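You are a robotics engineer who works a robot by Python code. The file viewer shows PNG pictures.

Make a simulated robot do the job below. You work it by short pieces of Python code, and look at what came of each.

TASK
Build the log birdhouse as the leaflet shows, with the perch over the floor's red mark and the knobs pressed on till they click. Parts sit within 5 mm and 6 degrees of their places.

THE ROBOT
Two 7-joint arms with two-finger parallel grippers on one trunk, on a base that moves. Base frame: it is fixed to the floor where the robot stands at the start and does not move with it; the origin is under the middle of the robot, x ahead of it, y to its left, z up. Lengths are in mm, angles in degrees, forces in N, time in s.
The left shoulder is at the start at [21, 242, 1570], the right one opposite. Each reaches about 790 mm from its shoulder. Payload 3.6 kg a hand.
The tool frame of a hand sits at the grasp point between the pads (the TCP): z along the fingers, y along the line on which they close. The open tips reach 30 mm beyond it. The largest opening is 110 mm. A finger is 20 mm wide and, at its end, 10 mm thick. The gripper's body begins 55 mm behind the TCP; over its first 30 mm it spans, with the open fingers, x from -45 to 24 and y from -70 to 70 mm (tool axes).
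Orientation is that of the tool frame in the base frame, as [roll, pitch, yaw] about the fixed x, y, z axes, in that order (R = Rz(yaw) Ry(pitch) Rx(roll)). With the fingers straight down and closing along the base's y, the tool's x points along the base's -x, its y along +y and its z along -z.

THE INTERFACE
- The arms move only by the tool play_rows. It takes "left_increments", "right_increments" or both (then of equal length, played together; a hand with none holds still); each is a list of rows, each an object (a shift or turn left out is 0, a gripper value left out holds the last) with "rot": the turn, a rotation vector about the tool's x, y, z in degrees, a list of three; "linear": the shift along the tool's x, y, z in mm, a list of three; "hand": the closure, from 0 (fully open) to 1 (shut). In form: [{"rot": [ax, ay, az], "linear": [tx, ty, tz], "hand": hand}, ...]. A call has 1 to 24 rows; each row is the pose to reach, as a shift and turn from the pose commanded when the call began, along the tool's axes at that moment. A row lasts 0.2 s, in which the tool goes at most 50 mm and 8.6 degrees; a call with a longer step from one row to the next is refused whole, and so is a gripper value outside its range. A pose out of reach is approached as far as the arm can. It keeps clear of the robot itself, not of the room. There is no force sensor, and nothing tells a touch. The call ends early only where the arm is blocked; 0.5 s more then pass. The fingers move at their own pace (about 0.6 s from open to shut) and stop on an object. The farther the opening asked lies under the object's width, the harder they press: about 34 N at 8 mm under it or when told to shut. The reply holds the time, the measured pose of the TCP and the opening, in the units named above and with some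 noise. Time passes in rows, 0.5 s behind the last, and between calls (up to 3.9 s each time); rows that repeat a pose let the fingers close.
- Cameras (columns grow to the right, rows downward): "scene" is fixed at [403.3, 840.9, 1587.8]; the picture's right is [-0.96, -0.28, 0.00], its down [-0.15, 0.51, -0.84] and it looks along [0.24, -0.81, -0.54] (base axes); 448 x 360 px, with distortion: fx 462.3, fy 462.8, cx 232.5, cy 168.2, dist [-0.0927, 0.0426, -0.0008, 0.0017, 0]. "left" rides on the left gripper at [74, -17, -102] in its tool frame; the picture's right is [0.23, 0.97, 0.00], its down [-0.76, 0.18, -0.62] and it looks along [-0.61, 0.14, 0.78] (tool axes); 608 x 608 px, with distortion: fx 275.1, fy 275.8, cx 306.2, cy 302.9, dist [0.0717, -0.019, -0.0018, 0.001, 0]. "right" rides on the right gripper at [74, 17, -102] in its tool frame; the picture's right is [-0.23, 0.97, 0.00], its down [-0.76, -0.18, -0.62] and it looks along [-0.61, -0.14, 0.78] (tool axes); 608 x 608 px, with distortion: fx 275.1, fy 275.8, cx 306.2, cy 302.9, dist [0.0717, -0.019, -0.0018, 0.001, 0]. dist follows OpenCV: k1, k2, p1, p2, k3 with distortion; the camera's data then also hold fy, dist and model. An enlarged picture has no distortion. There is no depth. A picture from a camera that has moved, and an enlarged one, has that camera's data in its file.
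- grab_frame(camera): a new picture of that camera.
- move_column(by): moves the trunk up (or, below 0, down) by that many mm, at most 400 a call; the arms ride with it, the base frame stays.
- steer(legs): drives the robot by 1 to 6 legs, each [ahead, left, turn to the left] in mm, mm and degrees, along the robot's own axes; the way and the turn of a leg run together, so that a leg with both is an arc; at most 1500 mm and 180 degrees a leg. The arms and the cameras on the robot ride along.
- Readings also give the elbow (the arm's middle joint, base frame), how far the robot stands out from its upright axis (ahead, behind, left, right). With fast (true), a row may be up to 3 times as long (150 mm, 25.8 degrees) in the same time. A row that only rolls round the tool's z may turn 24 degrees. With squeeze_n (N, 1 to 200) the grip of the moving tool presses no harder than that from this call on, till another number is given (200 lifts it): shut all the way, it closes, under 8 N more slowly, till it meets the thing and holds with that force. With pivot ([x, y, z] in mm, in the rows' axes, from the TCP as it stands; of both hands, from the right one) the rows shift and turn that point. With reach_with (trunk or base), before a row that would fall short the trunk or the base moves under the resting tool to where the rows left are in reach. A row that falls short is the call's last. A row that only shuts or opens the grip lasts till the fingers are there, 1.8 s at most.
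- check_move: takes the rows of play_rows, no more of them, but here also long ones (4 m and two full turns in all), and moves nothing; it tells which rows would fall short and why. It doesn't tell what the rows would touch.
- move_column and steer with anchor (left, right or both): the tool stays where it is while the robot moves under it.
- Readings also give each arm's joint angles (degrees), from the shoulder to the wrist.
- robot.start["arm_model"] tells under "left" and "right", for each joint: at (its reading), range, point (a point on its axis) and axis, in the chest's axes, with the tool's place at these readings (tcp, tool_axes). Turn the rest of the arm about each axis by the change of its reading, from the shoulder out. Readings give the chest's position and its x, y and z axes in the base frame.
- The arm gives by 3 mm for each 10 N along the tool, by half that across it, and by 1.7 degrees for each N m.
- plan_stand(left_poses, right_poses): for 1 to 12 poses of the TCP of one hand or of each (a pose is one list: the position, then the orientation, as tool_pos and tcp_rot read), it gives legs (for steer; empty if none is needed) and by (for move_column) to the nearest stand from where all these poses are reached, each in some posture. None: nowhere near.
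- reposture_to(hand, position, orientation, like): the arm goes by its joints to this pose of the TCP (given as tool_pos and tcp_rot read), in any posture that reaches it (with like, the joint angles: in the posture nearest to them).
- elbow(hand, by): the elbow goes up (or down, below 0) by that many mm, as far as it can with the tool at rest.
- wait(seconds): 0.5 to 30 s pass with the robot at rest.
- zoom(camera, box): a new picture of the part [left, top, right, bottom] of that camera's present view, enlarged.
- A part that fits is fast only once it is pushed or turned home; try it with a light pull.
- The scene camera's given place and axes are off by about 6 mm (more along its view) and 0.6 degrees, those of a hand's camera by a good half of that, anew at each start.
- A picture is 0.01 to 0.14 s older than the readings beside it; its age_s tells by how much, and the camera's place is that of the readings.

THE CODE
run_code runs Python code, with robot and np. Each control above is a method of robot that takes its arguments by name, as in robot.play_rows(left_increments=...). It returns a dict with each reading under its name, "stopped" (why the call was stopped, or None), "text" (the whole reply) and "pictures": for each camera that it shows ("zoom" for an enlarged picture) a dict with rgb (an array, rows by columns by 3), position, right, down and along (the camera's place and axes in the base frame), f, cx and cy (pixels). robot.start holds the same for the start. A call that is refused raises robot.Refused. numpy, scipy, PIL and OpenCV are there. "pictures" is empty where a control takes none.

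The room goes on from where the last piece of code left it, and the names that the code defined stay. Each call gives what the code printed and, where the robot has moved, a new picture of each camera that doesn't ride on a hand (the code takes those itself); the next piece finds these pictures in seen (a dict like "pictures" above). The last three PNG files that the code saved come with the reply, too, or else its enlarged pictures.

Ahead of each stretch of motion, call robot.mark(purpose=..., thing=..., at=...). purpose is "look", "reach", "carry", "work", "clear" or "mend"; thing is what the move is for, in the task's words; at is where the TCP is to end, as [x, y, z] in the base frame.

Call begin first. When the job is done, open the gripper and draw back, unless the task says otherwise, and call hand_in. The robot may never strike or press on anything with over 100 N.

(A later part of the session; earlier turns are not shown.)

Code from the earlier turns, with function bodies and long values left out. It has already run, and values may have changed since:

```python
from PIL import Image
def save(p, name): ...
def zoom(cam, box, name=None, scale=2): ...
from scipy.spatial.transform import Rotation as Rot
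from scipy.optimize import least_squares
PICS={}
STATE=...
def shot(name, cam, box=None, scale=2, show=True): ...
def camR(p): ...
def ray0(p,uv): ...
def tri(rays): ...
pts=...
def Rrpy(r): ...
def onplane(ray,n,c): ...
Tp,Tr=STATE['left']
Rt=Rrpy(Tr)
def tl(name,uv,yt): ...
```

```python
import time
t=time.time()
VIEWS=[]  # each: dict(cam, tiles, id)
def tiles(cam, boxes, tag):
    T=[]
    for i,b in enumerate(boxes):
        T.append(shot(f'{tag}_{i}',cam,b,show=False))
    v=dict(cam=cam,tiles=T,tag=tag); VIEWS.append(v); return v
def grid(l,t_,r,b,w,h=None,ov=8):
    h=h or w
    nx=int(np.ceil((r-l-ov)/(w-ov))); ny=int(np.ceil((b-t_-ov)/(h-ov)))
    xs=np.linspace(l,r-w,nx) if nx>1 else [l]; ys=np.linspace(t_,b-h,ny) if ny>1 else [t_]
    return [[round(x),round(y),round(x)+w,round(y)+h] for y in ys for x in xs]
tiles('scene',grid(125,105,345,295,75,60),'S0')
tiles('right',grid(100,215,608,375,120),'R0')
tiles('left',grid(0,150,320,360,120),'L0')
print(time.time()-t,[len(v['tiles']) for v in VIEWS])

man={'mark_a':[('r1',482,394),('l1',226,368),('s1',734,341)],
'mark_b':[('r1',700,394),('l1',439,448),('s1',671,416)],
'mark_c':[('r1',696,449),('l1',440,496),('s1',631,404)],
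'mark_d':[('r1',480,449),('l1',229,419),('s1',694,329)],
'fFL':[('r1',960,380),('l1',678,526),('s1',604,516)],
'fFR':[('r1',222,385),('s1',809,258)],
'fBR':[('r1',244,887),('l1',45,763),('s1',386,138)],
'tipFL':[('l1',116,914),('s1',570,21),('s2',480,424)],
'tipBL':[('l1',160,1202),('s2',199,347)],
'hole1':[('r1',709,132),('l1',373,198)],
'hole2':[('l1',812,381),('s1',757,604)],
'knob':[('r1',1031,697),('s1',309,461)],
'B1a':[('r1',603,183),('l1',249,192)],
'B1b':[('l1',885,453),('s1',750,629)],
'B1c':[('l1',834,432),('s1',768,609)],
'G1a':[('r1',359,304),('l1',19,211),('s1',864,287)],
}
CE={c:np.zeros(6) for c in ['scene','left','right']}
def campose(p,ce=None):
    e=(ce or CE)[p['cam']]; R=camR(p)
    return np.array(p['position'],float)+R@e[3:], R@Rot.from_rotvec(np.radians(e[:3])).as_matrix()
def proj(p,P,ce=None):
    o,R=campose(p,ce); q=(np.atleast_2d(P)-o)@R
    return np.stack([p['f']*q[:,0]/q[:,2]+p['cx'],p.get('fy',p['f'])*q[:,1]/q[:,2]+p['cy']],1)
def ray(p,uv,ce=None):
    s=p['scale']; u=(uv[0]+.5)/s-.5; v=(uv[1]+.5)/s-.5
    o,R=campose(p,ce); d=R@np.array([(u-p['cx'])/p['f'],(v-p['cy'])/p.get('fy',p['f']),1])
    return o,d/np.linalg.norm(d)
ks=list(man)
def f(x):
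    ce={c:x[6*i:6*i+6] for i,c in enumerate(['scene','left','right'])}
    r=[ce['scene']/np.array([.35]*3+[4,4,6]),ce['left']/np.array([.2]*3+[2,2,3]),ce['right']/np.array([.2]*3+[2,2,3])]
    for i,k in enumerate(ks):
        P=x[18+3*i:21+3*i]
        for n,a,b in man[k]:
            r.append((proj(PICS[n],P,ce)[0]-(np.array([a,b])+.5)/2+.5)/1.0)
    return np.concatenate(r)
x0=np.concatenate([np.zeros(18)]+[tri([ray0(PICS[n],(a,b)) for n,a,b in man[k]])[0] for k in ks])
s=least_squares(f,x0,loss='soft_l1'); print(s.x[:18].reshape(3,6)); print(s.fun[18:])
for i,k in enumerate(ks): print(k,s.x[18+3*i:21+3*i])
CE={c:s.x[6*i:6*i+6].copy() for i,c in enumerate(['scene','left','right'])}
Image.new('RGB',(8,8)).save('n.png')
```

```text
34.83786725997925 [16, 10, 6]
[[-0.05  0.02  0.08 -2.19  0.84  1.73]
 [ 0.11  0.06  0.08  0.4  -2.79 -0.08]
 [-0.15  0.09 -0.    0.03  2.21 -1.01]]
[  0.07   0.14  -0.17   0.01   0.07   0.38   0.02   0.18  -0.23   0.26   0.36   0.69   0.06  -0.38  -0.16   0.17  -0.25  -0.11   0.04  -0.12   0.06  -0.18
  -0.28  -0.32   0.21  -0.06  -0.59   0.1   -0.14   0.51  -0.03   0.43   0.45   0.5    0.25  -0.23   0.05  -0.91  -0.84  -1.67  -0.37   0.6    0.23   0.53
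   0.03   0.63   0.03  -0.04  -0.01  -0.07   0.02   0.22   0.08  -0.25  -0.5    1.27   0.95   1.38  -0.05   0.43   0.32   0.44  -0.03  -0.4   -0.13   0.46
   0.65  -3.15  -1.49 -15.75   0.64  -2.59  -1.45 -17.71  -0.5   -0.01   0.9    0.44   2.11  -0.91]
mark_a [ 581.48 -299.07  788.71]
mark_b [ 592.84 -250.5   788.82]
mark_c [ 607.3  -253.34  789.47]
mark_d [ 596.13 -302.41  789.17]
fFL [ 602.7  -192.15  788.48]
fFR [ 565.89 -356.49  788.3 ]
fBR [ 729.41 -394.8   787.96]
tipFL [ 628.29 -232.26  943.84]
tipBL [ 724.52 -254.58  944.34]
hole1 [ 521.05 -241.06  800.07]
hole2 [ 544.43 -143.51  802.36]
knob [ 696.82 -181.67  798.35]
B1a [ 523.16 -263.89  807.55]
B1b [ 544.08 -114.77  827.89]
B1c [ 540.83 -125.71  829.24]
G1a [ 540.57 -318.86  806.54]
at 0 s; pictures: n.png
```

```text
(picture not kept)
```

```python
lib = r'''
import numpy as np, cv2
from scipy.spatial import ConvexHull
from scipy.spatial.transform import Rotation as Rot
from scipy.ndimage import map_coordinates
def box(x0,x1,y0,y1,z0,z1):
    return np.array([[x,y,z] for x in (x0,x1) for y in (y0,y1) for z in (z0,z1)],float)
def boxedges(b):
    return [(b[i],b[j]) for i in range(8) for j in range(i+1,8) if bin(i^j).count('1')==1]
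def prism_y(prof,w):
    E=[]; n=len(prof)
    for i in range(n):
        a=prof[i]; b=prof[(i+1)%n]
        for y in (-w/2,w/2): E.append((np.array([a[0],y,a[1]]),np.array([b[0],y,b[1]])))
        E.append((np.array([a[0],-w/2,a[1]]),np.array([a[0],w/2,a[1]])))
    return E
def cyl(p0,p1,r,n=10):
    p0=np.array(p0,float);p1=np.array(p1,float); a=(p1-p0)/np.linalg.norm(p1-p0)
    e1=np.cross(a,[0.3,0.9,0.1]); e1/=np.linalg.norm(e1); e2=np.cross(a,e1)
    return np.array([p+r*(np.cos(t)*e1+np.sin(t)*e2) for p in (p0,p1) for t in np.arange(n)*2*np.pi/n])
Z=np.array([0,0,1.])
def m_log(d):
    L,W,H,NW,ND,S,HR=[d[k] for k in ('L','W','H','NW','ND','S','HR')]
    a,b=S/2-NW/2,S/2+NW/2
    bot=[(-L/2,0),(-b,0),(-b,ND),(-a,ND),(-a,0),(a,0),(a,ND),(b,ND),(b,0),(L/2,0)]
    prof=bot+[(x,H-z) for x,z in bot[::-1]]
    return dict(edges=prism_y(prof,W),circles=[(np.array([s*S/2,0,H-ND]),HR,Z) for s in (-1,1)],cyls=[],
      solids=[box(-a,a,-W/2,W/2,0,H),box(-L/2,-b,-W/2,W/2,0,H),box(b,L/2,-W/2,W/2,0,H),box(-L/2,L/2,-W/2,W/2,ND,H-ND)])
def m_floor(d):
    A,B,T,S,DR,DH=[d[k] for k in ('FA','FB','FT','S','DR','DH')]
    sol=[box(-A,A,-B,B,0,T)]
    for sy in (-1,1):
        sol.append(box(-d['SL'],d['SL'],sy*S/2-d['SW'],sy*S/2+d['SW'],T,T+d['SH']))
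        for sx in (-1,1): sol.append(box(sx*S/2-d['PW'],sx*S/2+d['PW'],sy*S/2-d['PW'],sy*S/2+d['PW'],T,T+d['PH']))
    E=[]
    for i,s in enumerate(sol):
        zb=s[:,2].min()
        E+=[e for e in boxedges(s) if not (e[0][2]==zb and e[1][2]==zb)]
    mk=[np.array([x,y,T+.2]) for x,y in [(d['M0'],-d['MW']),(d['M0'],d['MW']),(d['M1'],d['MW']),(d['M1'],-d['MW'])]]
    E+=[(mk[i],mk[(i+1)%4]) for i in range(4)]
    C=[];ci=[]
    for sx in (-1,1):
        for sy in (-1,1):
            p0=np.array([sx*S/2,sy*S/2,T+d['PH']]); p1=np.array([sx*S/2,sy*S/2,T+DH-5])
            C.append((p0,p1,DR)); sol.append(cyl(p0,p1+[0,0,3],DR)); ci.append((p1+[0,0,5],d['TR'],Z))
    return dict(edges=E,circles=ci,cyls=C,solids=sol)
def m_knob(d):
    return dict(edges=[],circles=[(np.array([0,0,d['KH']]),d['KT'],Z)],cyls=[(np.array([0,0,0.]),np.array([0,0,d['KH']-5]),d['KR'])],solids=[cyl([0,0,0],[0,0,d['KH']-3],d['KR'])])
def gen(m,cp,counts=None,step=3.):
    P=[];T=[];cn=[];k=0
    def cnt(n):
        nonlocal k
        c=n if counts is None else counts[k]; k+=1; cn.append(c); return c
    for a,b in m['edges']:
        l=np.linalg.norm(b-a); n=cnt(int(np.clip(l/step,2,14))); e=min(.3,2/max(l,1e-6))
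        t=np.linspace(e,1-e,n)[:,None]; P.append(a+(b-a)*t); T.append(np.tile((b-a)/l,(n,1)))
    for c,r,nz in m['circles']:
        n=cnt(20); e1=np.cross(nz,[0.31,0.9,0.1]); e1/=np.linalg.norm(e1); e2=np.cross(nz,e1); t=(np.arange(n)*2*np.pi/n)[:,None]
        P.append(c+r*(np.cos(t)*e1+np.sin(t)*e2)); T.append(-np.sin(t)*e1+np.cos(t)*e2)
    for a,b,r in m['cyls']:
        l=np.linalg.norm(b-a); n=cnt(int(np.clip(l/step,4,30))); ax=(b-a)/l
        v=cp-a; v=v-ax*(v@ax); D=np.linalg.norm(v); v/=D; w=np.cross(ax,v); c=min(r/D,.99)
        t=np.linspace(2/l,1-1/l,n)[:,None]
        for s in (-1,1):
            P.append(a+(b-a)*t+r*(c*v+s*np.sqrt(1-c*c)*w)); T.append(np.tile(ax,(n,1)))
    return np.concatenate(P),np.concatenate(T),cn
def hull(V):
    return np.unique(np.round(ConvexHull(V).equations,5),axis=0)
def occluded(o,P,hulls):
    occ=np.zeros(len(P),bool); D=P-o
    for eq,mg in hulls:
        a=eq[:,:3]@o+eq[:,3]-mg; b=D@eq[:,:3].T
        with np.errstate(all='ignore'): t=-a/b
        tin=np.where(b<0,t,-np.inf).max(1); tout=np.where(b>0,t,np.inf).min(1)
        par=((np.abs(b)<1e-12)&(a>0)).any(1)
        occ|=(np.maximum(tin,0)<np.minimum(tout,1))&~par
    return occ
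def grip_solids(w):
    S=[box(-24,24,-54,54,-100,-54),box(-45,-24,-16,16,-95,-60)]
    for s in (-1,1):
        S+=[box(-10,10,s*w/2,s*(w/2+10),-50,30),box(-11,11,s*w/2,s*(w/2+14),-50,8),box(-14,14,s*(w/2-1),s*(w/2+18),-56,-40)]
    return S
def search(img,uv,n,rng):
    s=np.arange(-rng-2,rng+2.01,.5); t=np.stack([-n[:,1],n[:,0]],1)
    prof=0
    for k in (-2,-1,0,1,2):
        q=uv[:,None,:]+n[:,None,:]*s[None,:,None]+t[:,None,:]*k
        prof=prof+cv2.remap(img,q[...,0].astype(np.float32),q[...,1].astype(np.float32),cv2.INTER_LINEAR,borderMode=cv2.BORDER_REPLICATE)/5
    g=np.linalg.norm(prof[:,4:]-prof[:,:-4],axis=2); s=s[2:-2]
    pk=np.zeros_like(g,bool); pk[:,1:-1]=(g[:,1:-1]>=g[:,:-2])&(g[:,1:-1]>g[:,2:])
    sc=np.where(pk,np.sqrt(g)*np.exp(-.5*(s/(rng*.8))**2),0); i=np.clip(sc.argmax(1),1,len(s)-2); j=np.arange(len(i))
    a,b,c=g[j,i-1],g[j,i],g[j,i+1]; off=np.clip(.5*(a-c)/np.minimum(a-2*b+c,-1e-6),-1,1)*.5
    return s[i]+off,np.where(sc[j,i]>0,b,0)
'''
open('lib.py','w').write(lib); exec(lib)
DIM=dict(L=144,W=16,H=31,NW=18,ND=8,S=100,HR=5.5,FA=84,FB=84,FT=12,DR=4,DH=155.5,TR=2.5,SL=40,SW=8,SH=15,PW=8,PH=8,M0=-80,M1=-65,MW=25,KH=22,KT=4.5,KR=8,Z0=776.5)
s0=PICS['s0']; PARTS={}
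ends={'G1':[(1060,395),(1133,300)],'G2':[(1077,282),(1143,201)],'G3':[(655,367),(755,274)],'G4':[(478,575),(527,442)],'W1':[(1158,341),(1222,253)],'W2':[(852,70),(1000,105)],'W3':[(742,579),(960,651)],'W4':[(449,408),(577,318)],
'B1':[(972,574),(1066,458)],'B2':[(650,492),(854,547)],'B3':[(1004,200),(1066,128)],'B4':[(337,752),(557,843)]}
for k,(a,b) in ends.items():
    A=onplane(ray(s0,a),Z,807.5); B=onplane(ray(s0,b),Z,807.5); d=A-B
    PARTS[k]=dict(model='m_log',x=np.array([*(A+B)[:2]/2,np.degrees(np.arctan2(d[1],d[0]))]))
    print(k,PARTS[k]['x'],np.linalg.norm(d))
for k,a in dict(K1=(737,871),K2=(745,493),K3=(583,419),K4=(289,560)).items():
    PARTS[k]=dict(model='m_knob',x=np.array([*onplane(ray(s0,a),Z,798.5)[:2],0])); print(k,PARTS[k]['x'])
PARTS['F']=dict(model='m_floor',x=np.array([666,-293.4,-13.1]))
for lab,uv,z in [('tbl FL',(762,1030),776),('mat BL',(57,718),776),('mat BR',(830,80),776),('leaf bl',(305,492),776),('leaf br',(655,212),776)]:
    print(lab,onplane(ray(s0,uv),Z,z))
```

```text
G1 [ 518.   -385.29   77.18] 129.427398746717
G2 [ 529.01 -523.92   77.29] 128.5914231119347
G3 [ 770.47 -346.72   76.88] 132.05773376900558
G4 [ 824.94 -118.21   98.54] 129.38437769752224
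W1 [ 467.04 -464.79   77.21] 128.77377513264975
W2 [ 704.36 -724.36  -12.96] 128.6458305976435
W3 [608.77 -78.44 -11.59] 131.06798837760556
W4 [ 873.49 -263.6    71.34] 127.89012591362466
B1 [ 534.55 -193.76   75.24] 128.97483403789795
B2 [ 683.56 -145.71   -7.9 ] 128.50242626372955
B3 [ 598.71 -622.88   78.65] 127.34700702543108
B4 [766.75 112.   -12.49] 131.11527939897837
K1 [617.17 111.32   0.  ]
K2 [ 696.7 -180.7    0. ]
K3 [ 814.79 -226.91    0.  ]
K4 [928.49 -47.45   0.  ]
tbl FL [585.17 181.1  776.  ]
mat BL [1002.7    85.27  776.  ]
mat BR [ 794.68 -779.22  776.  ]
leaf bl [ 963.46 -136.43  776.  ]
leaf br [ 865.31 -527.32  776.  ]
at 0 s; pictures: none, as the robot has not moved
```

```python
lib2 = r'''
CAMS=['scene','left','right']
MOUNT={}
for c,sg in (('left',1),('right',-1)):
    MOUNT[c]=None
def part_pose(pt,x=None,dim=None):
    x=pt['x'] if x is None else x; dim=dim or DIM
    if len(x)==3:
        R=Rot.from_euler('z',x[2],degrees=True).as_matrix(); t=np.array([x[0],x[1],dim['Z0']])
        if 'local' in pt:
            Rl,tl_=pt['local'](dim); t=t+R@tl_; R=R@Rl
        return R,t
    return Rot.from_rotvec(np.radians(x[3:])).as_matrix()@pt['R0'],np.array(x[:3])
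def view_pose(v,ce=None,dv=None):
    o,R=campose(v['tiles'][0],ce); dv=v.get('dv',np.zeros(6)) if dv is None else dv
    return o+dv[3:],Rot.from_rotvec(np.radians(dv[:3])).as_matrix()@R
def tool_of(v):
    p=v['tiles'][0]; Rm,tm=MOUNT[v['cam']]; R=camR(p)@Rm.T
    return R,np.array(p['position'])-R@tm
def vparts(v): return v.get('parts') or list(PARTS)
def view_hulls(v):
    H=[]
    for k in vparts(v):
        pt=PARTS[k]; R,t=part_pose(pt)
        H+=[(hull(s@R.T+t),-.25) for s in globals()[pt['model']](DIM)['solids']]
    if v['cam']!='scene':
        R,t=tool_of(v); H+=[(hull(s@R.T+t),v.get('mg',1.2)) for s in grip_solids(v.get('w',110))]
    for s in v.get('occ',[]): H.append((hull(s),1.))
    return H
def associate(v,rng_mm,keys=None,thr=7):
    o,Rc=view_pose(v); H=view_hulls(v); out=[]
    for k in (keys or vparts(v)):
        if k not in vparts(v): continue
        pt=PARTS[k]; R,t=part_pose(pt); mf=globals()[pt['model']]; cp=R.T@(o-t)
        P,T,cn=gen(mf(DIM),cp); W=P@R.T+t; q=(W-o)@Rc
        if (q[:,2]<10).any(): continue
        vis=~occluded(o,W,H)
        if vis.sum()==0: continue
        q2=(W+.1*T@R.T-o)@Rc; xy=q[:,:2]/q[:,2:]; tg=q2[:,:2]/q2[:,2:]-xy; tl_=np.linalg.norm(tg,axis=1); tg/=tl_[:,None]+1e-15
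        vis&=tl_*q[:,2]/.1>.15
        n=np.stack([tg[:,1],-tg[:,0]],1); c=np.zeros(len(P)); ok=np.zeros(len(P),bool); done=np.zeros(len(P),bool); fs=np.zeros(len(P))
        for p in sorted(v['tiles'],key=lambda p:-p['f']):
            if 'img' not in p: p['img']=cv2.GaussianBlur(np.sqrt(np.asarray(p['rgb']).astype(np.float32)*255),(0,0),.8)
            uv=xy*p['f']+[p['cx'],p['cy']]; h,w=p['img'].shape[:2]
            m=vis&~done&(uv[:,0]>6)&(uv[:,0]<w-7)&(uv[:,1]>6)&(uv[:,1]<h-7)
            if not m.any(): continue
            rng=max(2.,round(rng_mm*p['f']/np.median(q[m,2])))
            s,g=search(p['img'],uv[m],n[m],rng); done|=m
            c[m]=(n[m]*xy[m]).sum(1)+s/p['f']; ok[m]=g>thr; fs[m]=p['f']
        if ok.sum()<3: continue
        A={}
        for dk in DIM:
            d2=dict(DIM); d2[dk]+=.01
            try: dP=(gen(mf(d2),cp,cn)[0]-P)[ok]/.01
            except Exception: continue
            if np.abs(dP).max()>1e-6: A[dk]=dP
        out.append(dict(v=v,k=k,P=P[ok],A=A,d0=dict(DIM),n=n[ok],c=c[ok],z=q[ok,2],f=fs[ok]))
    return out
def resid(m,ce,dim,x,dv):
    P=m['P'].copy()
    for dk,a in m['A'].items():
        if dim[dk]!=m['d0'][dk]: P+=a*(dim[dk]-m['d0'][dk])
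    R,t=part_pose(PARTS[m['k']],x,dim); o,Rc=view_pose(m['v'],ce,dv); q=(P@R.T+t-o)@Rc
    return ((q[:,:2]/q[:,2:]*m['n']).sum(1)-m['c'])*m['z']
CSIG={'scene':np.array([.35]*3+[4,4,6]),'left':np.array([.2]*3+[2,2,3]),'right':np.array([.2]*3+[2,2,3])}
VSIG=np.array([.02]*3+[.15]*3)
def solve(M,parts,dims=(),cams=(),vfree=(),sig=.2,iters=4,extra=None,verbose=True):
    idx={};n=0
    for key,sz in [(('c',c),6) for c in cams]+[(('d',d),1) for d in dims]+[(('p',k),len(PARTS[k]['x'])) for k in parts]+[(('v',v['tag']),6) for v in vfree]:
        idx[key]=slice(n,n+sz); n+=sz
    for v in vfree: v.setdefault('dv',np.zeros(6))
    for it in range(iters):
        Hs=np.zeros((n,n)); g=np.zeros(n); allr=[]
        for m in M:
            v=m['v']; x=PARTS[m['k']]['x']; dv=v.get('dv',np.zeros(6)); r=resid(m,CE,DIM,x,dv); m['r']=r; allr.append(r)
            J=[];I=[];e=1e-3
            if ('c',v['cam']) in idx:
                for i in range(6):
                    ce=dict(CE); ce[v['cam']]=CE[v['cam']]+np.eye(6)[i]*e; J.append((resid(m,ce,DIM,x,dv)-r)/e); I.append(idx[('c',v['cam'])].start+i)
            for d in dims:
                if d in m['A'] or d in ('Z0','RZ','GW'):
                    d2=dict(DIM); d2[d]+=e; J.append((resid(m,CE,d2,x,dv)-r)/e); I.append(idx[('d',d)].start)
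            if ('p',m['k']) in idx:
                for i in range(len(x)): J.append((resid(m,CE,DIM,x+np.eye(len(x))[i]*e,dv)-r)/e); I.append(idx[('p',m['k'])].start+i)
            if ('v',v['tag']) in idx:
                for i in range(6): J.append((resid(m,CE,DIM,x,dv+np.eye(6)[i]*e)-r)/e); I.append(idx[('v',v['tag'])].start+i)
            if not J: continue
            J=np.array(J).T; s=np.maximum(sig,.6*m['z']/m['f']); w=1/(1+(r/s)**2)/s**2/8
            Hs[np.ix_(I,I)]+=J.T@(J*w[:,None]); g[I]+=J.T@(w*r)
        for c in cams:
            s=idx[('c',c)]; Hs[s,s]+=np.diag(1/CSIG[c]**2); g[s]+=CE[c]/CSIG[c]**2
        for v in vfree:
            s=idx[('v',v['tag'])]; vs=v.get('vsig',VSIG); Hs[s,s]+=np.diag(1/vs**2); g[s]+=v['dv']/vs**2
        for k in parts:
            if 'prior' in PARTS[k]:
                x0,sg=PARTS[k]['prior']; s=idx[('p',k)]; Hs[s,s]+=np.diag(1/sg**2); g[s]+=(PARTS[k]['x']-x0)/sg**2
        dx=-np.linalg.solve(Hs+np.eye(n)*.02,g)
        for c in cams: CE[c]=CE[c]+dx[idx[('c',c)]]
        for d in dims: DIM[d]=float(DIM[d]+dx[idx[('d',d)]][0])
        for k in parts: PARTS[k]['x']=PARTS[k]['x']+dx[idx[('p',k)]]
        for v in vfree: v['dv']=v['dv']+dx[idx[('v',v['tag'])]]
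    r=np.concatenate(allr); sd=np.sqrt(np.diag(np.linalg.inv(Hs+np.eye(n)*.02)))
    if verbose: print('n',len(r),'med',round(float(np.median(np.abs(r))),3),'in.3',round(float((np.abs(r)<.3).mean()),2))
    return {k:sd[s] for k,s in idx.items()}
def overlay(v,i,name,scale=2,keys=None):
    p=v['tiles'][i]; im=cv2.resize(np.asarray(p['rgb']).astype(np.uint8),None,fx=scale,fy=scale,interpolation=cv2.INTER_CUBIC)
    o,Rc=view_pose(v); H=view_hulls(v)
    for k in (keys or vparts(v)):
        pt=PARTS[k]; R,t=part_pose(pt); P,T,cn=gen(globals()[pt['model']](DIM),R.T@(o-t),step=2.); W=P@R.T+t; q=(W-o)@Rc
        vis=~occluded(o,W,H)&(q[:,2]>10); uv=(q[:,:2]/q[:,2:]*p['f']+[p['cx'],p['cy']]+.5)*scale-.5
        for a in uv[vis]:
            if abs(a).max()<5000: cv2.circle(im,(int(round(a[0]*16)),int(round(a[1]*16))),20,(255,0,255),-1,cv2.LINE_AA,4)
    if name: Image.fromarray(im).save(name)
    return im
'''
open('lib2.py','w').write(lib2); exec(lib2)
for c,v in (('left',VIEWS[2]),('right',VIEWS[1])):
    p=v['tiles'][0]; Tp,Tr=STATE[c]; R=Rrpy(Tr)
    print(c,(R.T@camR(p)).round(4).tolist(),R.T@(p['position']-Tp))
    MOUNT[c]=(R.T@camR(p),R.T@(p['position']-Tp))
t=time.time()
for rng,sg,dims in [(2.5,1,[]),(2,.7,['L','W','H','NW','ND','S','HR','FA','FB','FT','DR','DH','SL','SW','SH','PW','PH','M0','M1','MW','KH','KR','KT','Z0']),(1.3,.4,None),(.9,.25,None)]:
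    if dims is not None: D_=dims
    M=sum([associate(v,rng) for v in VIEWS],[])
    sd=solve(M,list(PARTS),D_,CAMS if D_ else [],sig=sg)
print(time.time()-t)
print({k:round(v,2) for k,v in DIM.items()}); print(CE); print({c:sd[('c',c)] for c in CAMS})
for k in PARTS: print(k,PARTS[k]['x'],sd[('p',k)])
overlay(VIEWS[1],2,'o1.png'); overlay(VIEWS[2],0,'o2.png'); overlay(VIEWS[0],9,'o3.png');
```

```text
left [[0.2262, -0.7625, -0.6061], [0.9741, 0.1784, 0.139], [0.0021, -0.6219, 0.7831]] [  73.7   -16.92 -101.53]
right [[-0.2273, -0.7623, -0.606], [0.9738, -0.1793, -0.1396], [-0.0023, -0.6219, 0.7831]] [  72.53   16.8  -100.33]
n 5018 med 0.519 in.3 0.31
n 5097 med 0.254 in.3 0.57
n 4951 med 0.202 in.3 0.66
n 4880 med 0.169 in.3 0.72
17.958532094955444
{'L': 142.39, 'W': 15.56, 'H': 30.14, 'NW': 17.66, 'ND': 7.5, 'S': 99.18, 'HR': 4.71, 'FA': 84.46, 'FB': 84.14, 'FT': 10.78, 'DR': 3.95, 'DH': 155.4, 'TR': 2.5, 'SL': 40.61, 'SW': 7.83, 'SH': 16.14, 'PW': 7.93, 'PH': 8.35, 'M0': -80.84, 'M1': -64.79, 'MW': 24.94, 'KH': 21.8, 'KT': 4.77, 'KR': 8.73, 'Z0': 777.15}
{'scene': array([-0.1 ,  0.09,  0.12, -2.45,  0.82, -1.91]), 'left': array([ 0.27,  0.25,  0.27, -0.66, -1.73, -1.13]), 'right': array([-0.04,  0.15, -0.01,  0.78,  1.24,  0.13])}
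{'scene': array([0.04, 0.09, 0.06, 2.04, 1.6 , 3.08]), 'left': array([0.05, 0.08, 0.08, 1.22, 1.22, 1.55]), 'right': array([0.09, 0.08, 0.08, 1.22, 1.29, 1.55])}
G1 [ 515.18 -384.77   77.07] [1.25 1.31 0.12]
G2 [ 527.19 -524.03   77.13] [1.39 1.6  0.17]
G3 [ 769.07 -347.41   76.88] [1.47 1.38 0.15]
G4 [ 824.71 -118.21   98.52] [1.48 1.26 0.14]
W1 [ 462.86 -462.89   76.99] [1.31 1.46 0.13]
W2 [ 702.33 -725.82  -13.8 ] [1.74 2.13 0.31]
W3 [606.66 -73.8  -12.59] [1.18 1.09 0.17]
W4 [ 871.75 -263.2    72.35] [1.61 1.38 0.17]
B1 [ 531.55 -191.71   76.16] [1.15 1.08 0.12]
B2 [ 681.2  -142.02   -8.2 ] [1.26 1.13 0.18]
B3 [ 595.38 -623.63   79.27] [1.52 1.84 0.15]
B4 [765.71 115.08 -12.92] [1.41 1.34 0.14]
K1 [615.22 114.28  -0.03] [1.23 1.26 7.07]
K2 [ 695.6  -180.87    0.01] [1.32 1.21 7.07]
K3 [ 813.35 -226.48   -0.01] [1.52 1.42 7.07]
K4 [927.44 -45.29  -0.01] [1.71 1.45 7.07]
F [ 664.01 -291.49  -13.02] [1.29 1.22 0.11]
at 0 s; pictures: o1.png, o2.png, o3.png
```

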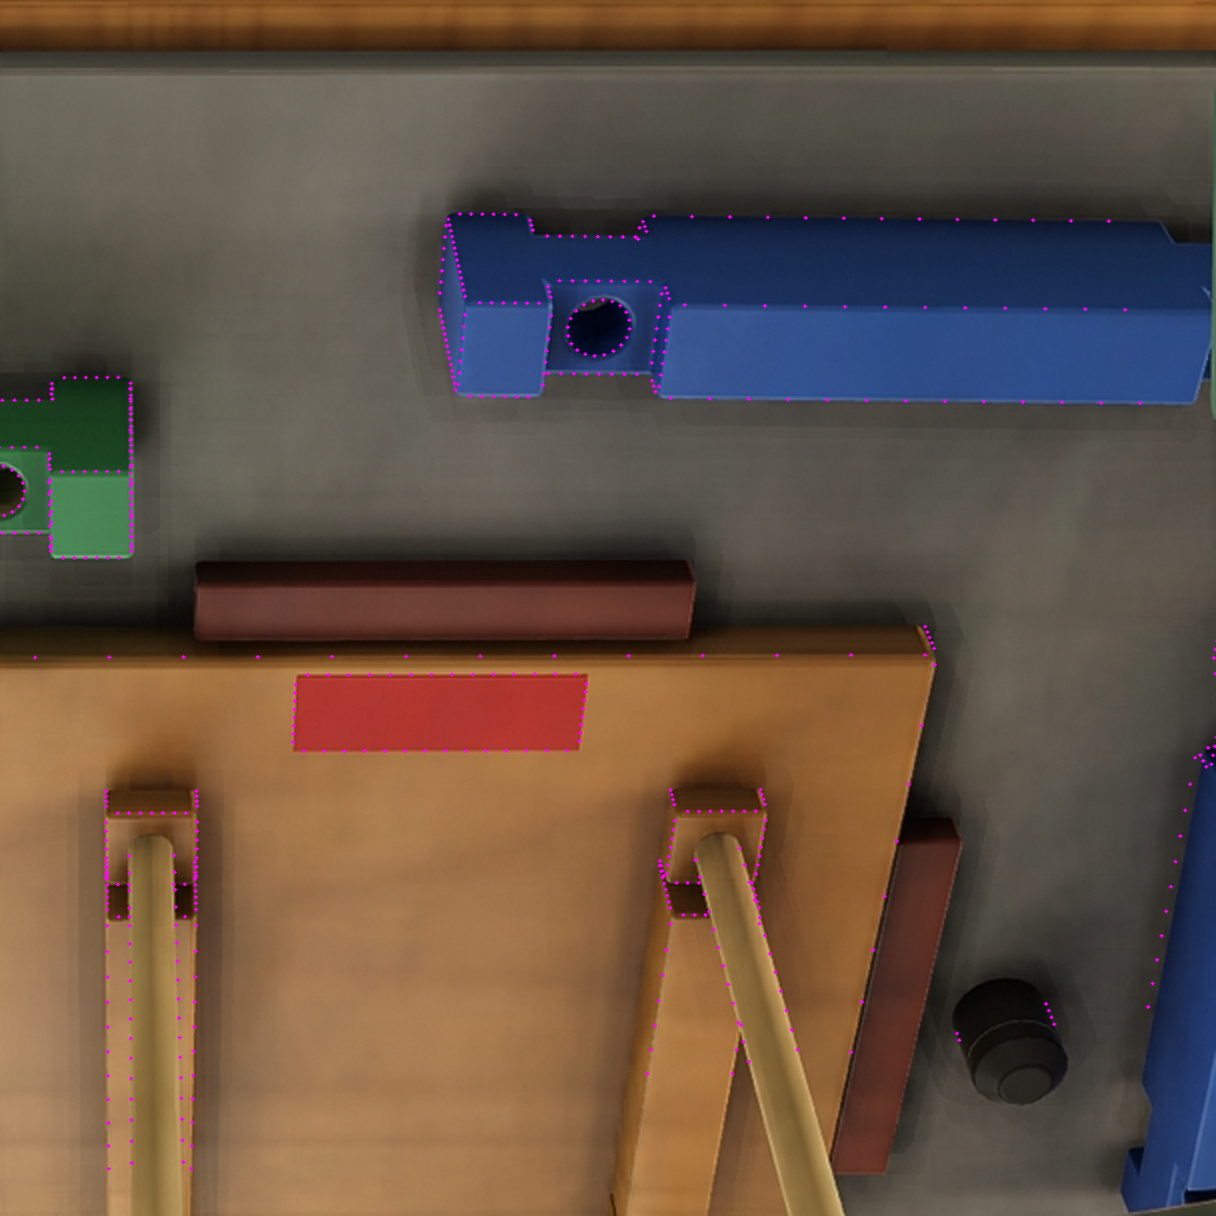

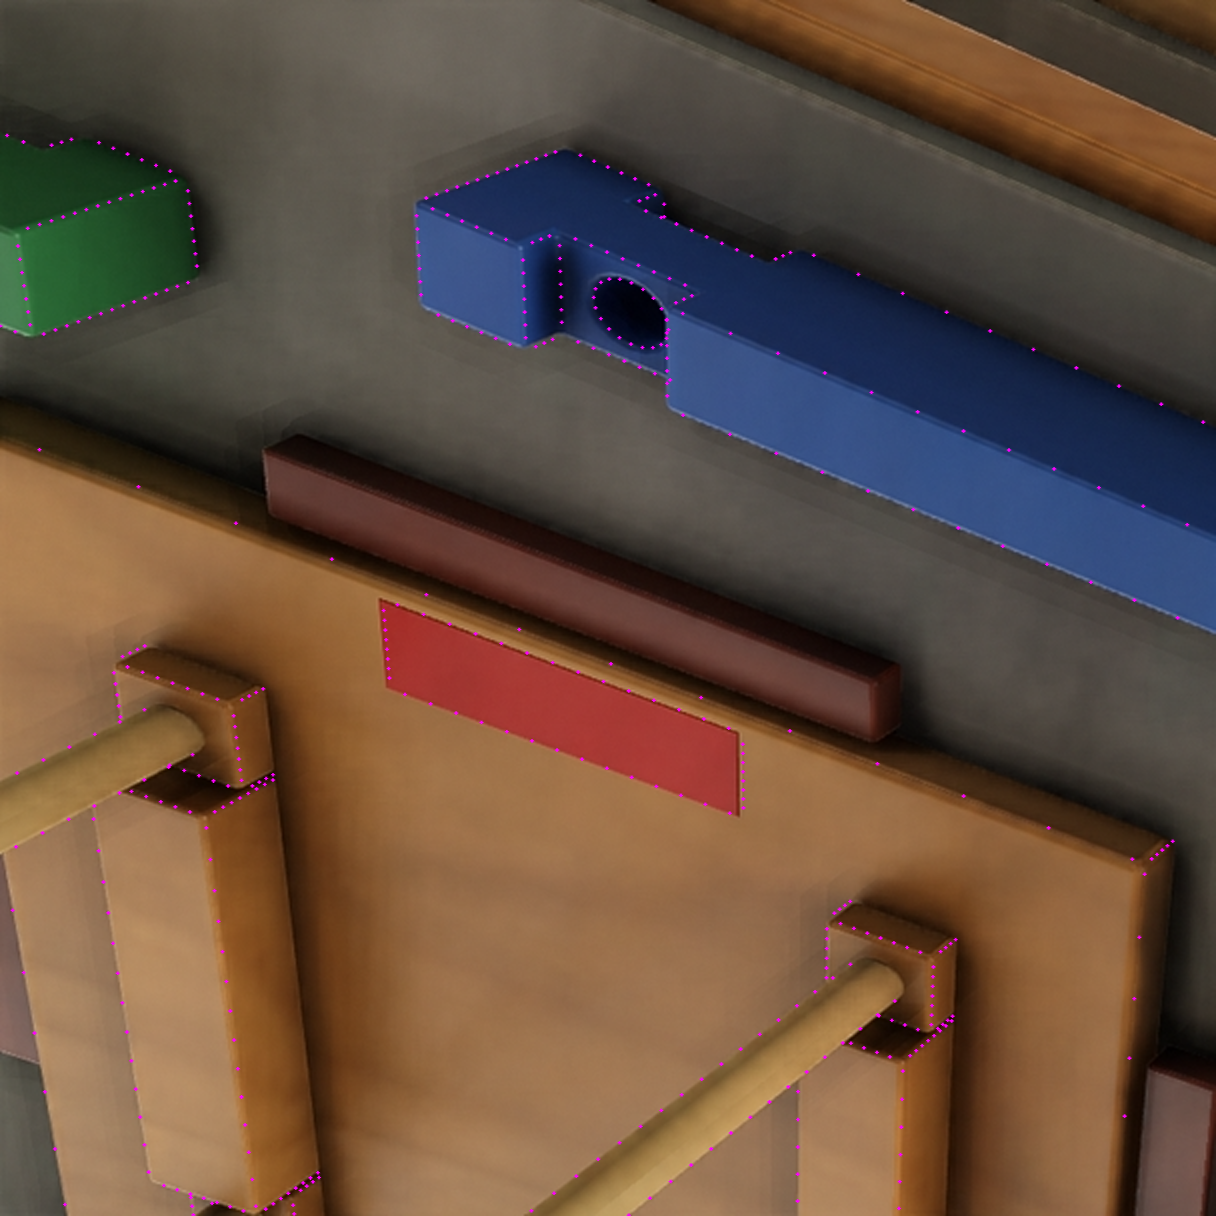

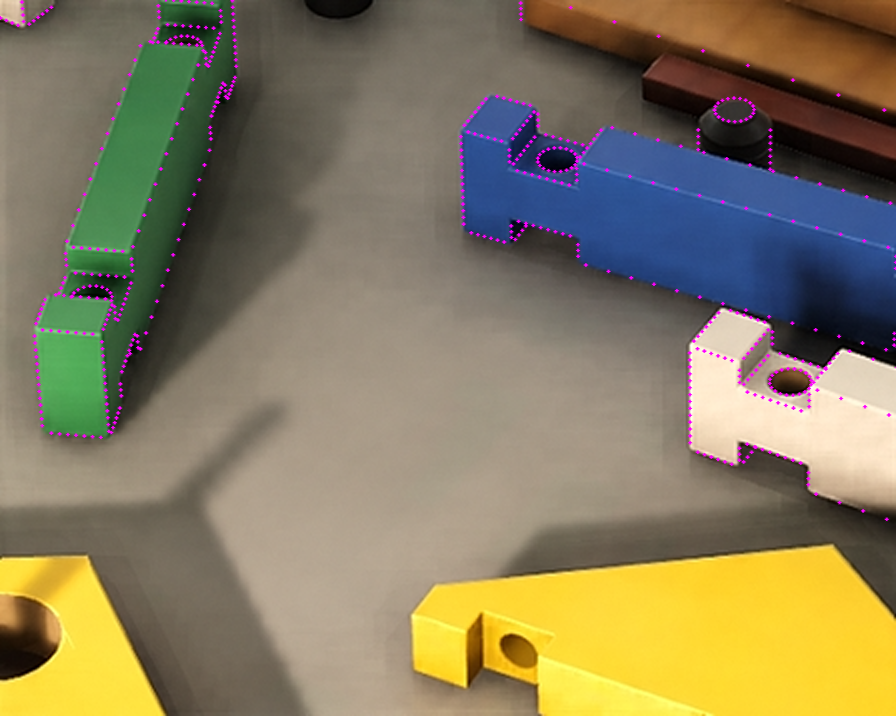

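```python
YAW=-13.02
def UV(): 
    a=np.radians(PARTS['F']['x'][2]); return np.array([np.cos(a),np.sin(a),0]),np.array([-np.sin(a),np.cos(a),0])
U,V=UV(); C=np.array([*PARTS['F']['x'][:2],0])
def huv(P): 
    P=np.array([P[0],P[1],0])-C; return np.array([P@U,P@V])
for k in PARTS: print(k,huv(PARTS[k]['x']),round(PARTS[k]['x'][2]-YAW,1))
p=shot('lb','left',[230,0,430,200]); 
def pose(u,v,z,yaw): return [*(C+u*U+v*V+[0,0,z]).round(1).tolist(),180,0,180+YAW+yaw]
for lab,L,R in [('house R',None,[pose(50,0,980,90),pose(50,0,840,90),pose(-50,0,980,90),pose(0,50,980,0)]),
                ('house LR',[pose(50,0,980,-90),pose(50,0,840,-90),pose(0,50,980,0)],[pose(50,0,980,90),pose(50,0,840,90),pose(0,-50,980,0)]),
                ('all',[pose(50,0,980,-90),pose(200,300,820,0),pose(0,420,820,0),pose(196,75,820,-90)],[pose(50,0,980,90),pose(135,-415,820,0),pose(-157,-212,820,90)])]:
    kw={}
    if L: kw['left_poses']=L
    if R: kw['right_poses']=R
    print(lab,robot.plan_stand(**kw))
```

```text
G1 [-123.99 -124.41] 90.1
G2 [ -80.92 -257.39] 90.2
G3 [114.96 -30.82] 89.9
G4 [117.54 205.03] 111.5
W1 [-157.36 -212.3 ] 90.0
W2 [ 135.18 -414.53] -0.8
W3 [-104.91  199.18] 0.4
W4 [196.03  74.36] 85.4
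B1 [-151.53   67.38] 89.2
B2 [-16.91 149.5 ] 4.8
B3 [   7.96 -339.06] 92.3
B4 [  7.51 419.03] 0.1
K1 [-138.93  384.35] 13.0
K2 [  5.86 114.89] 13.0
K3 [130.86  96.99] 13.0
K4 [201.21 299.22] 13.0
F [0. 0.] 0.0
house R {'stopped': None, 'text': 'legs: [[150.0, 0.0, 0.0]]\nby: -500.0', 'legs': [[150.0, 0.0, 0.0]], 'by': -500.0, 'pictures': {}}
house LR {'stopped': None, 'text': 'legs: [[225.0, -75.0, 0.0], [0.0, 0.0, -30.0]]\nby: -600.0', 'legs': [[225.0, -75.0, 0.0], [0.0, 0.0, -30.0]], 'by': -600.0, 'pictures': {}}
all {'stopped': None, 'text': 'legs: None\nby: None', 'legs': None, 'by': None, 'pictures': {}}
at 0 s; pictures: scene, lb.png
```

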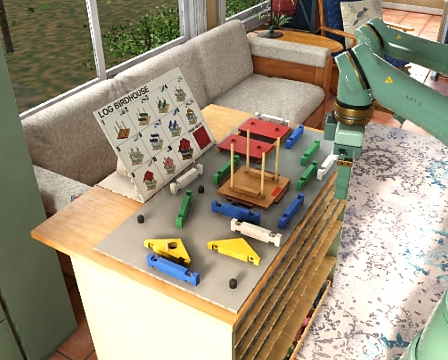

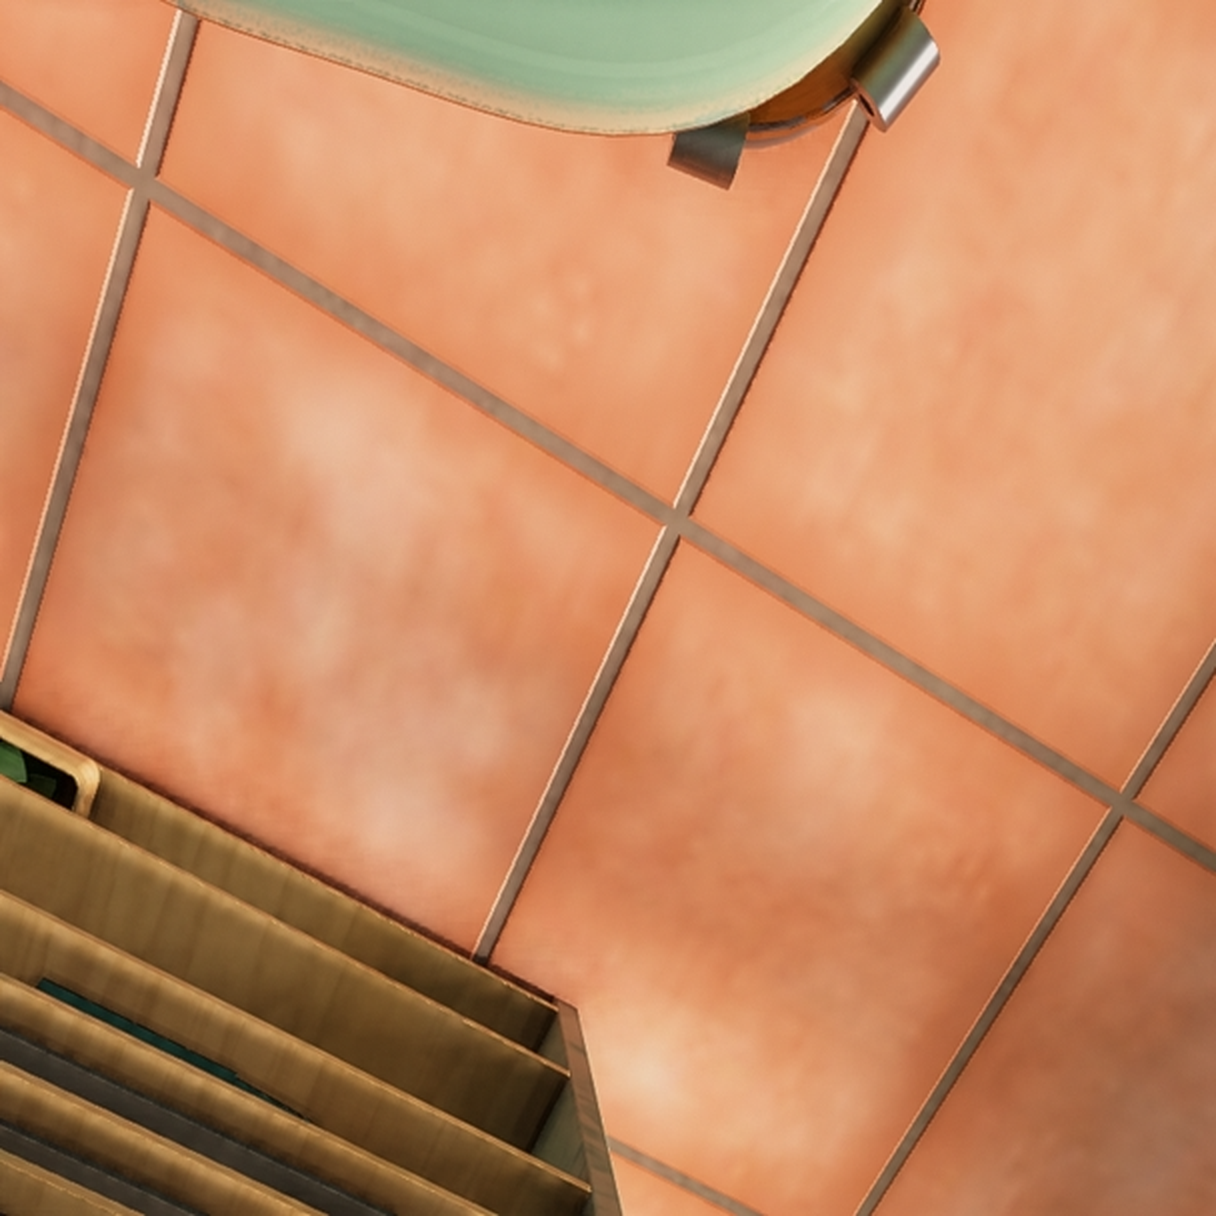

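```python
p=PICS['lb']
for lab,uv,zs in [('base',(300,66),(50,150,250)),('wheel',(730,188),(50,)),('shelf foot',(480,962),(0,)),('basket',(98,775),(80,150)),('shelf c',(575,1005),(0,))]:
    for z in zs:
        P=onplane(ray(p,uv),Z,z); print(lab,P,huv(P))
p=PICS['r1']=PICS['r1']
pp=VIEWS[1]['tiles'][2]; P=onplane(ray(pp,(600,50)),Z,774); print('mat',huv(P))
q=shot('re','right',[250,120,370,240]); 
# reach probes
def reach(hand,poses):
    r=robot.plan_stand(**{hand+'_poses':poses}); return r['legs'],r['by']
for x in (450,550,600,650,700,750,800,850):
    print(x,reach('right',[[x,-242,820,180,0,180]]),reach('right',[[x,-242,980,180,0,180]]))
```

```text
base [195.85 -35.56  50.  ] [-513.78  143.9 ]
base [206.88 -26.55 150.  ] [-505.06  155.16]
base [217.92 -17.55 250.  ] [-496.33  166.42]
wheel [189.8  183.83  50.  ] [-569.09  356.28]
shelf foot [578.36 146.17   0.  ] [-182.03  407.12]
basket [514.58 -98.92  80.  ] [-188.96  153.96]
basket [503.18 -88.61 150.  ] [-202.4   161.44]
shelf c [589.88 214.61   0.  ] [-186.23  476.4 ]
mat [-185.41   18.1 ]
450 ([], -300.0) ([], -200.0)
550 ([], -500.0) ([], -400.0)
600 ([[75.0, 0.0, 0.0]], -400.0) ([[150.0, 0.0, 0.0]], -200.0)
650 ([[75.0, 0.0, 0.0]], -500.0) ([[150.0, 0.0, 0.0]], -300.0)
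700 ([[75.0, 0.0, 0.0]], -600.0) ([[150.0, 0.0, 0.0]], -400.0)
750 ([[225.0, 0.0, 0.0]], -400.0) ([[225.0, 0.0, 0.0]], -300.0)
800 ([[225.0, 0.0, 0.0]], -500.0) ([[225.0, 0.0, 0.0]], -500.0)
850 ([[225.0, 0.0, 0.0]], -600.0) ([[225.0, 0.0, 0.0], [0.0, 0.0, 15.0]], -500.0)
at 0 s; pictures: scene, re.png
```

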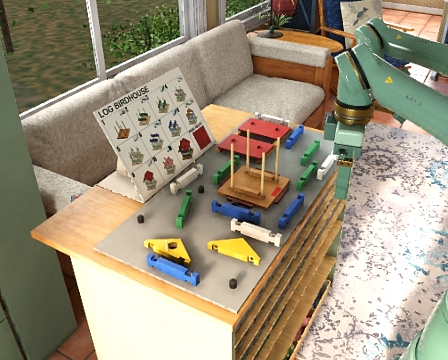

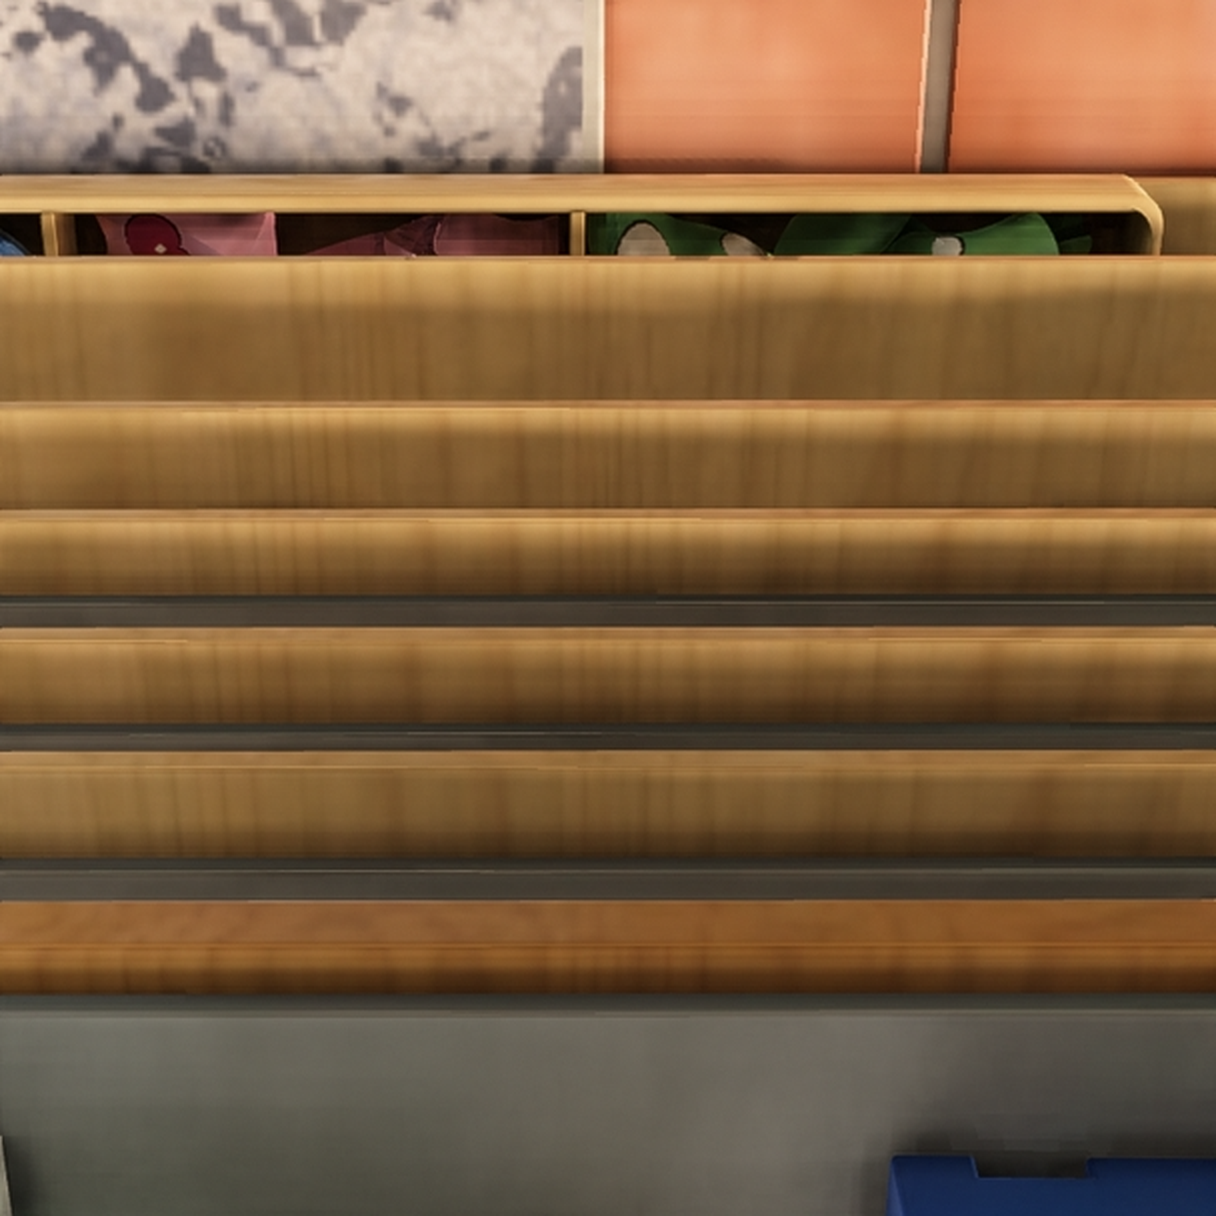

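```python
def row_to(hand,P,R,cur=None):
    p0,R0=cur or (STATE[hand][0],Rrpy(STATE[hand][1]))
    return dict(linear=(R0.T@(np.array(P)-p0)).round(3).tolist(),rot=np.degrees(Rot.from_matrix(R0.T@R).as_rotvec()).round(3).tolist())
Rd=Rrpy([180,0,180])
for x in (500,560,600,640,680,720,760):
    r=robot.check_move(right_increments=[row_to('right',[x,-242,820],Rd)])
    print(x,r['text'])
print(r.keys())
```

```text
500 right hand would fall short: row 1 (row 1: the arm is stretched; short by 143.0 mm and 0.0 degrees; the last pose is in reach with the trunk moved by -250.0 mm; with reach_with the robot looks for a place from which the rows are in reach)
560 right hand would fall short: row 1 (row 1: the arm is stretched; short by 181.0 mm and 0.0 degrees; the last pose is in reach with the trunk moved by -350.0 mm; with reach_with the robot looks for a place from which the rows are in reach)
600 right hand would fall short: row 1 (row 1: the arm is stretched; short by 205.0 mm and 0.0 degrees; the last pose is in reach with the trunk moved by -400.0 mm; with reach_with the robot looks for a place from which the rows are in reach)
640 right hand would fall short: row 1 (row 1: the arm is stretched; short by 235.0 mm and 0.0 degrees; the last pose is in reach with the trunk moved by -450.0 mm; with reach_with the robot looks for a place from which the rows are in reach)
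680 right hand would fall short: row 1 (row 1: the arm is stretched; short by 265.0 mm and 0.0 degrees; the last pose is in reach with the trunk moved by -550.0 mm; with reach_with the robot looks for a place from which the rows are in reach)
720 right hand would fall short: row 1 (row 1: the arm is stretched; short by 295.0 mm and 0.0 degrees; the last pose is in reach with the trunk moved by -600.0 mm; with reach_with the robot looks for a place from which the rows are in reach)
760 right hand would fall short: row 1 (row 1: the arm is stretched; short by 328.0 mm and 0.0 degrees; the last pose is in reach with the trunk moved by -600.0 mm; with reach_with the robot looks for a place from which the rows are in reach)
dict_keys(['stopped', 'text', 'right hand would fall short', 'pictures'])
at 0 s; pictures: scene
```

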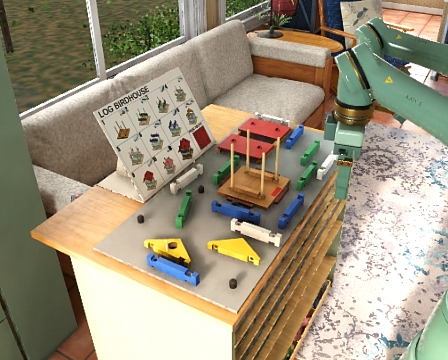

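```python
import re
t=time.time()
def need(x,z):
    r=robot.check_move(right_increments=[row_to('right',[x,-242,z],Rd)])['text']
    m=re.search(r'trunk moved by (-?[\d.]+)',r); return float(m.group(1)) if m else r[60:200]
for z in (820,):
    print(z,[(x,need(x,z)) for x in range(500,840,15)])
print(time.time()-t)
```

```text
820 [(500, -250.0), (515, -300.0), (530, -300.0), (545, -300.0), (560, -350.0), (575, -350.0), (590, -400.0), (605, -400.0), (620, -450.0), (635, -450.0), (650, -500.0), (665, -500.0), (680, -550.0), (695, -550.0), (710, -600.0), (725, -650.0), (740, -550.0), (755, -600.0), (770, -650.0), (785, -300.0), (800, -300.0), (815, -300.0), (830, -300.0)]
11.62015676498413
at 0 s; pictures: scene
```

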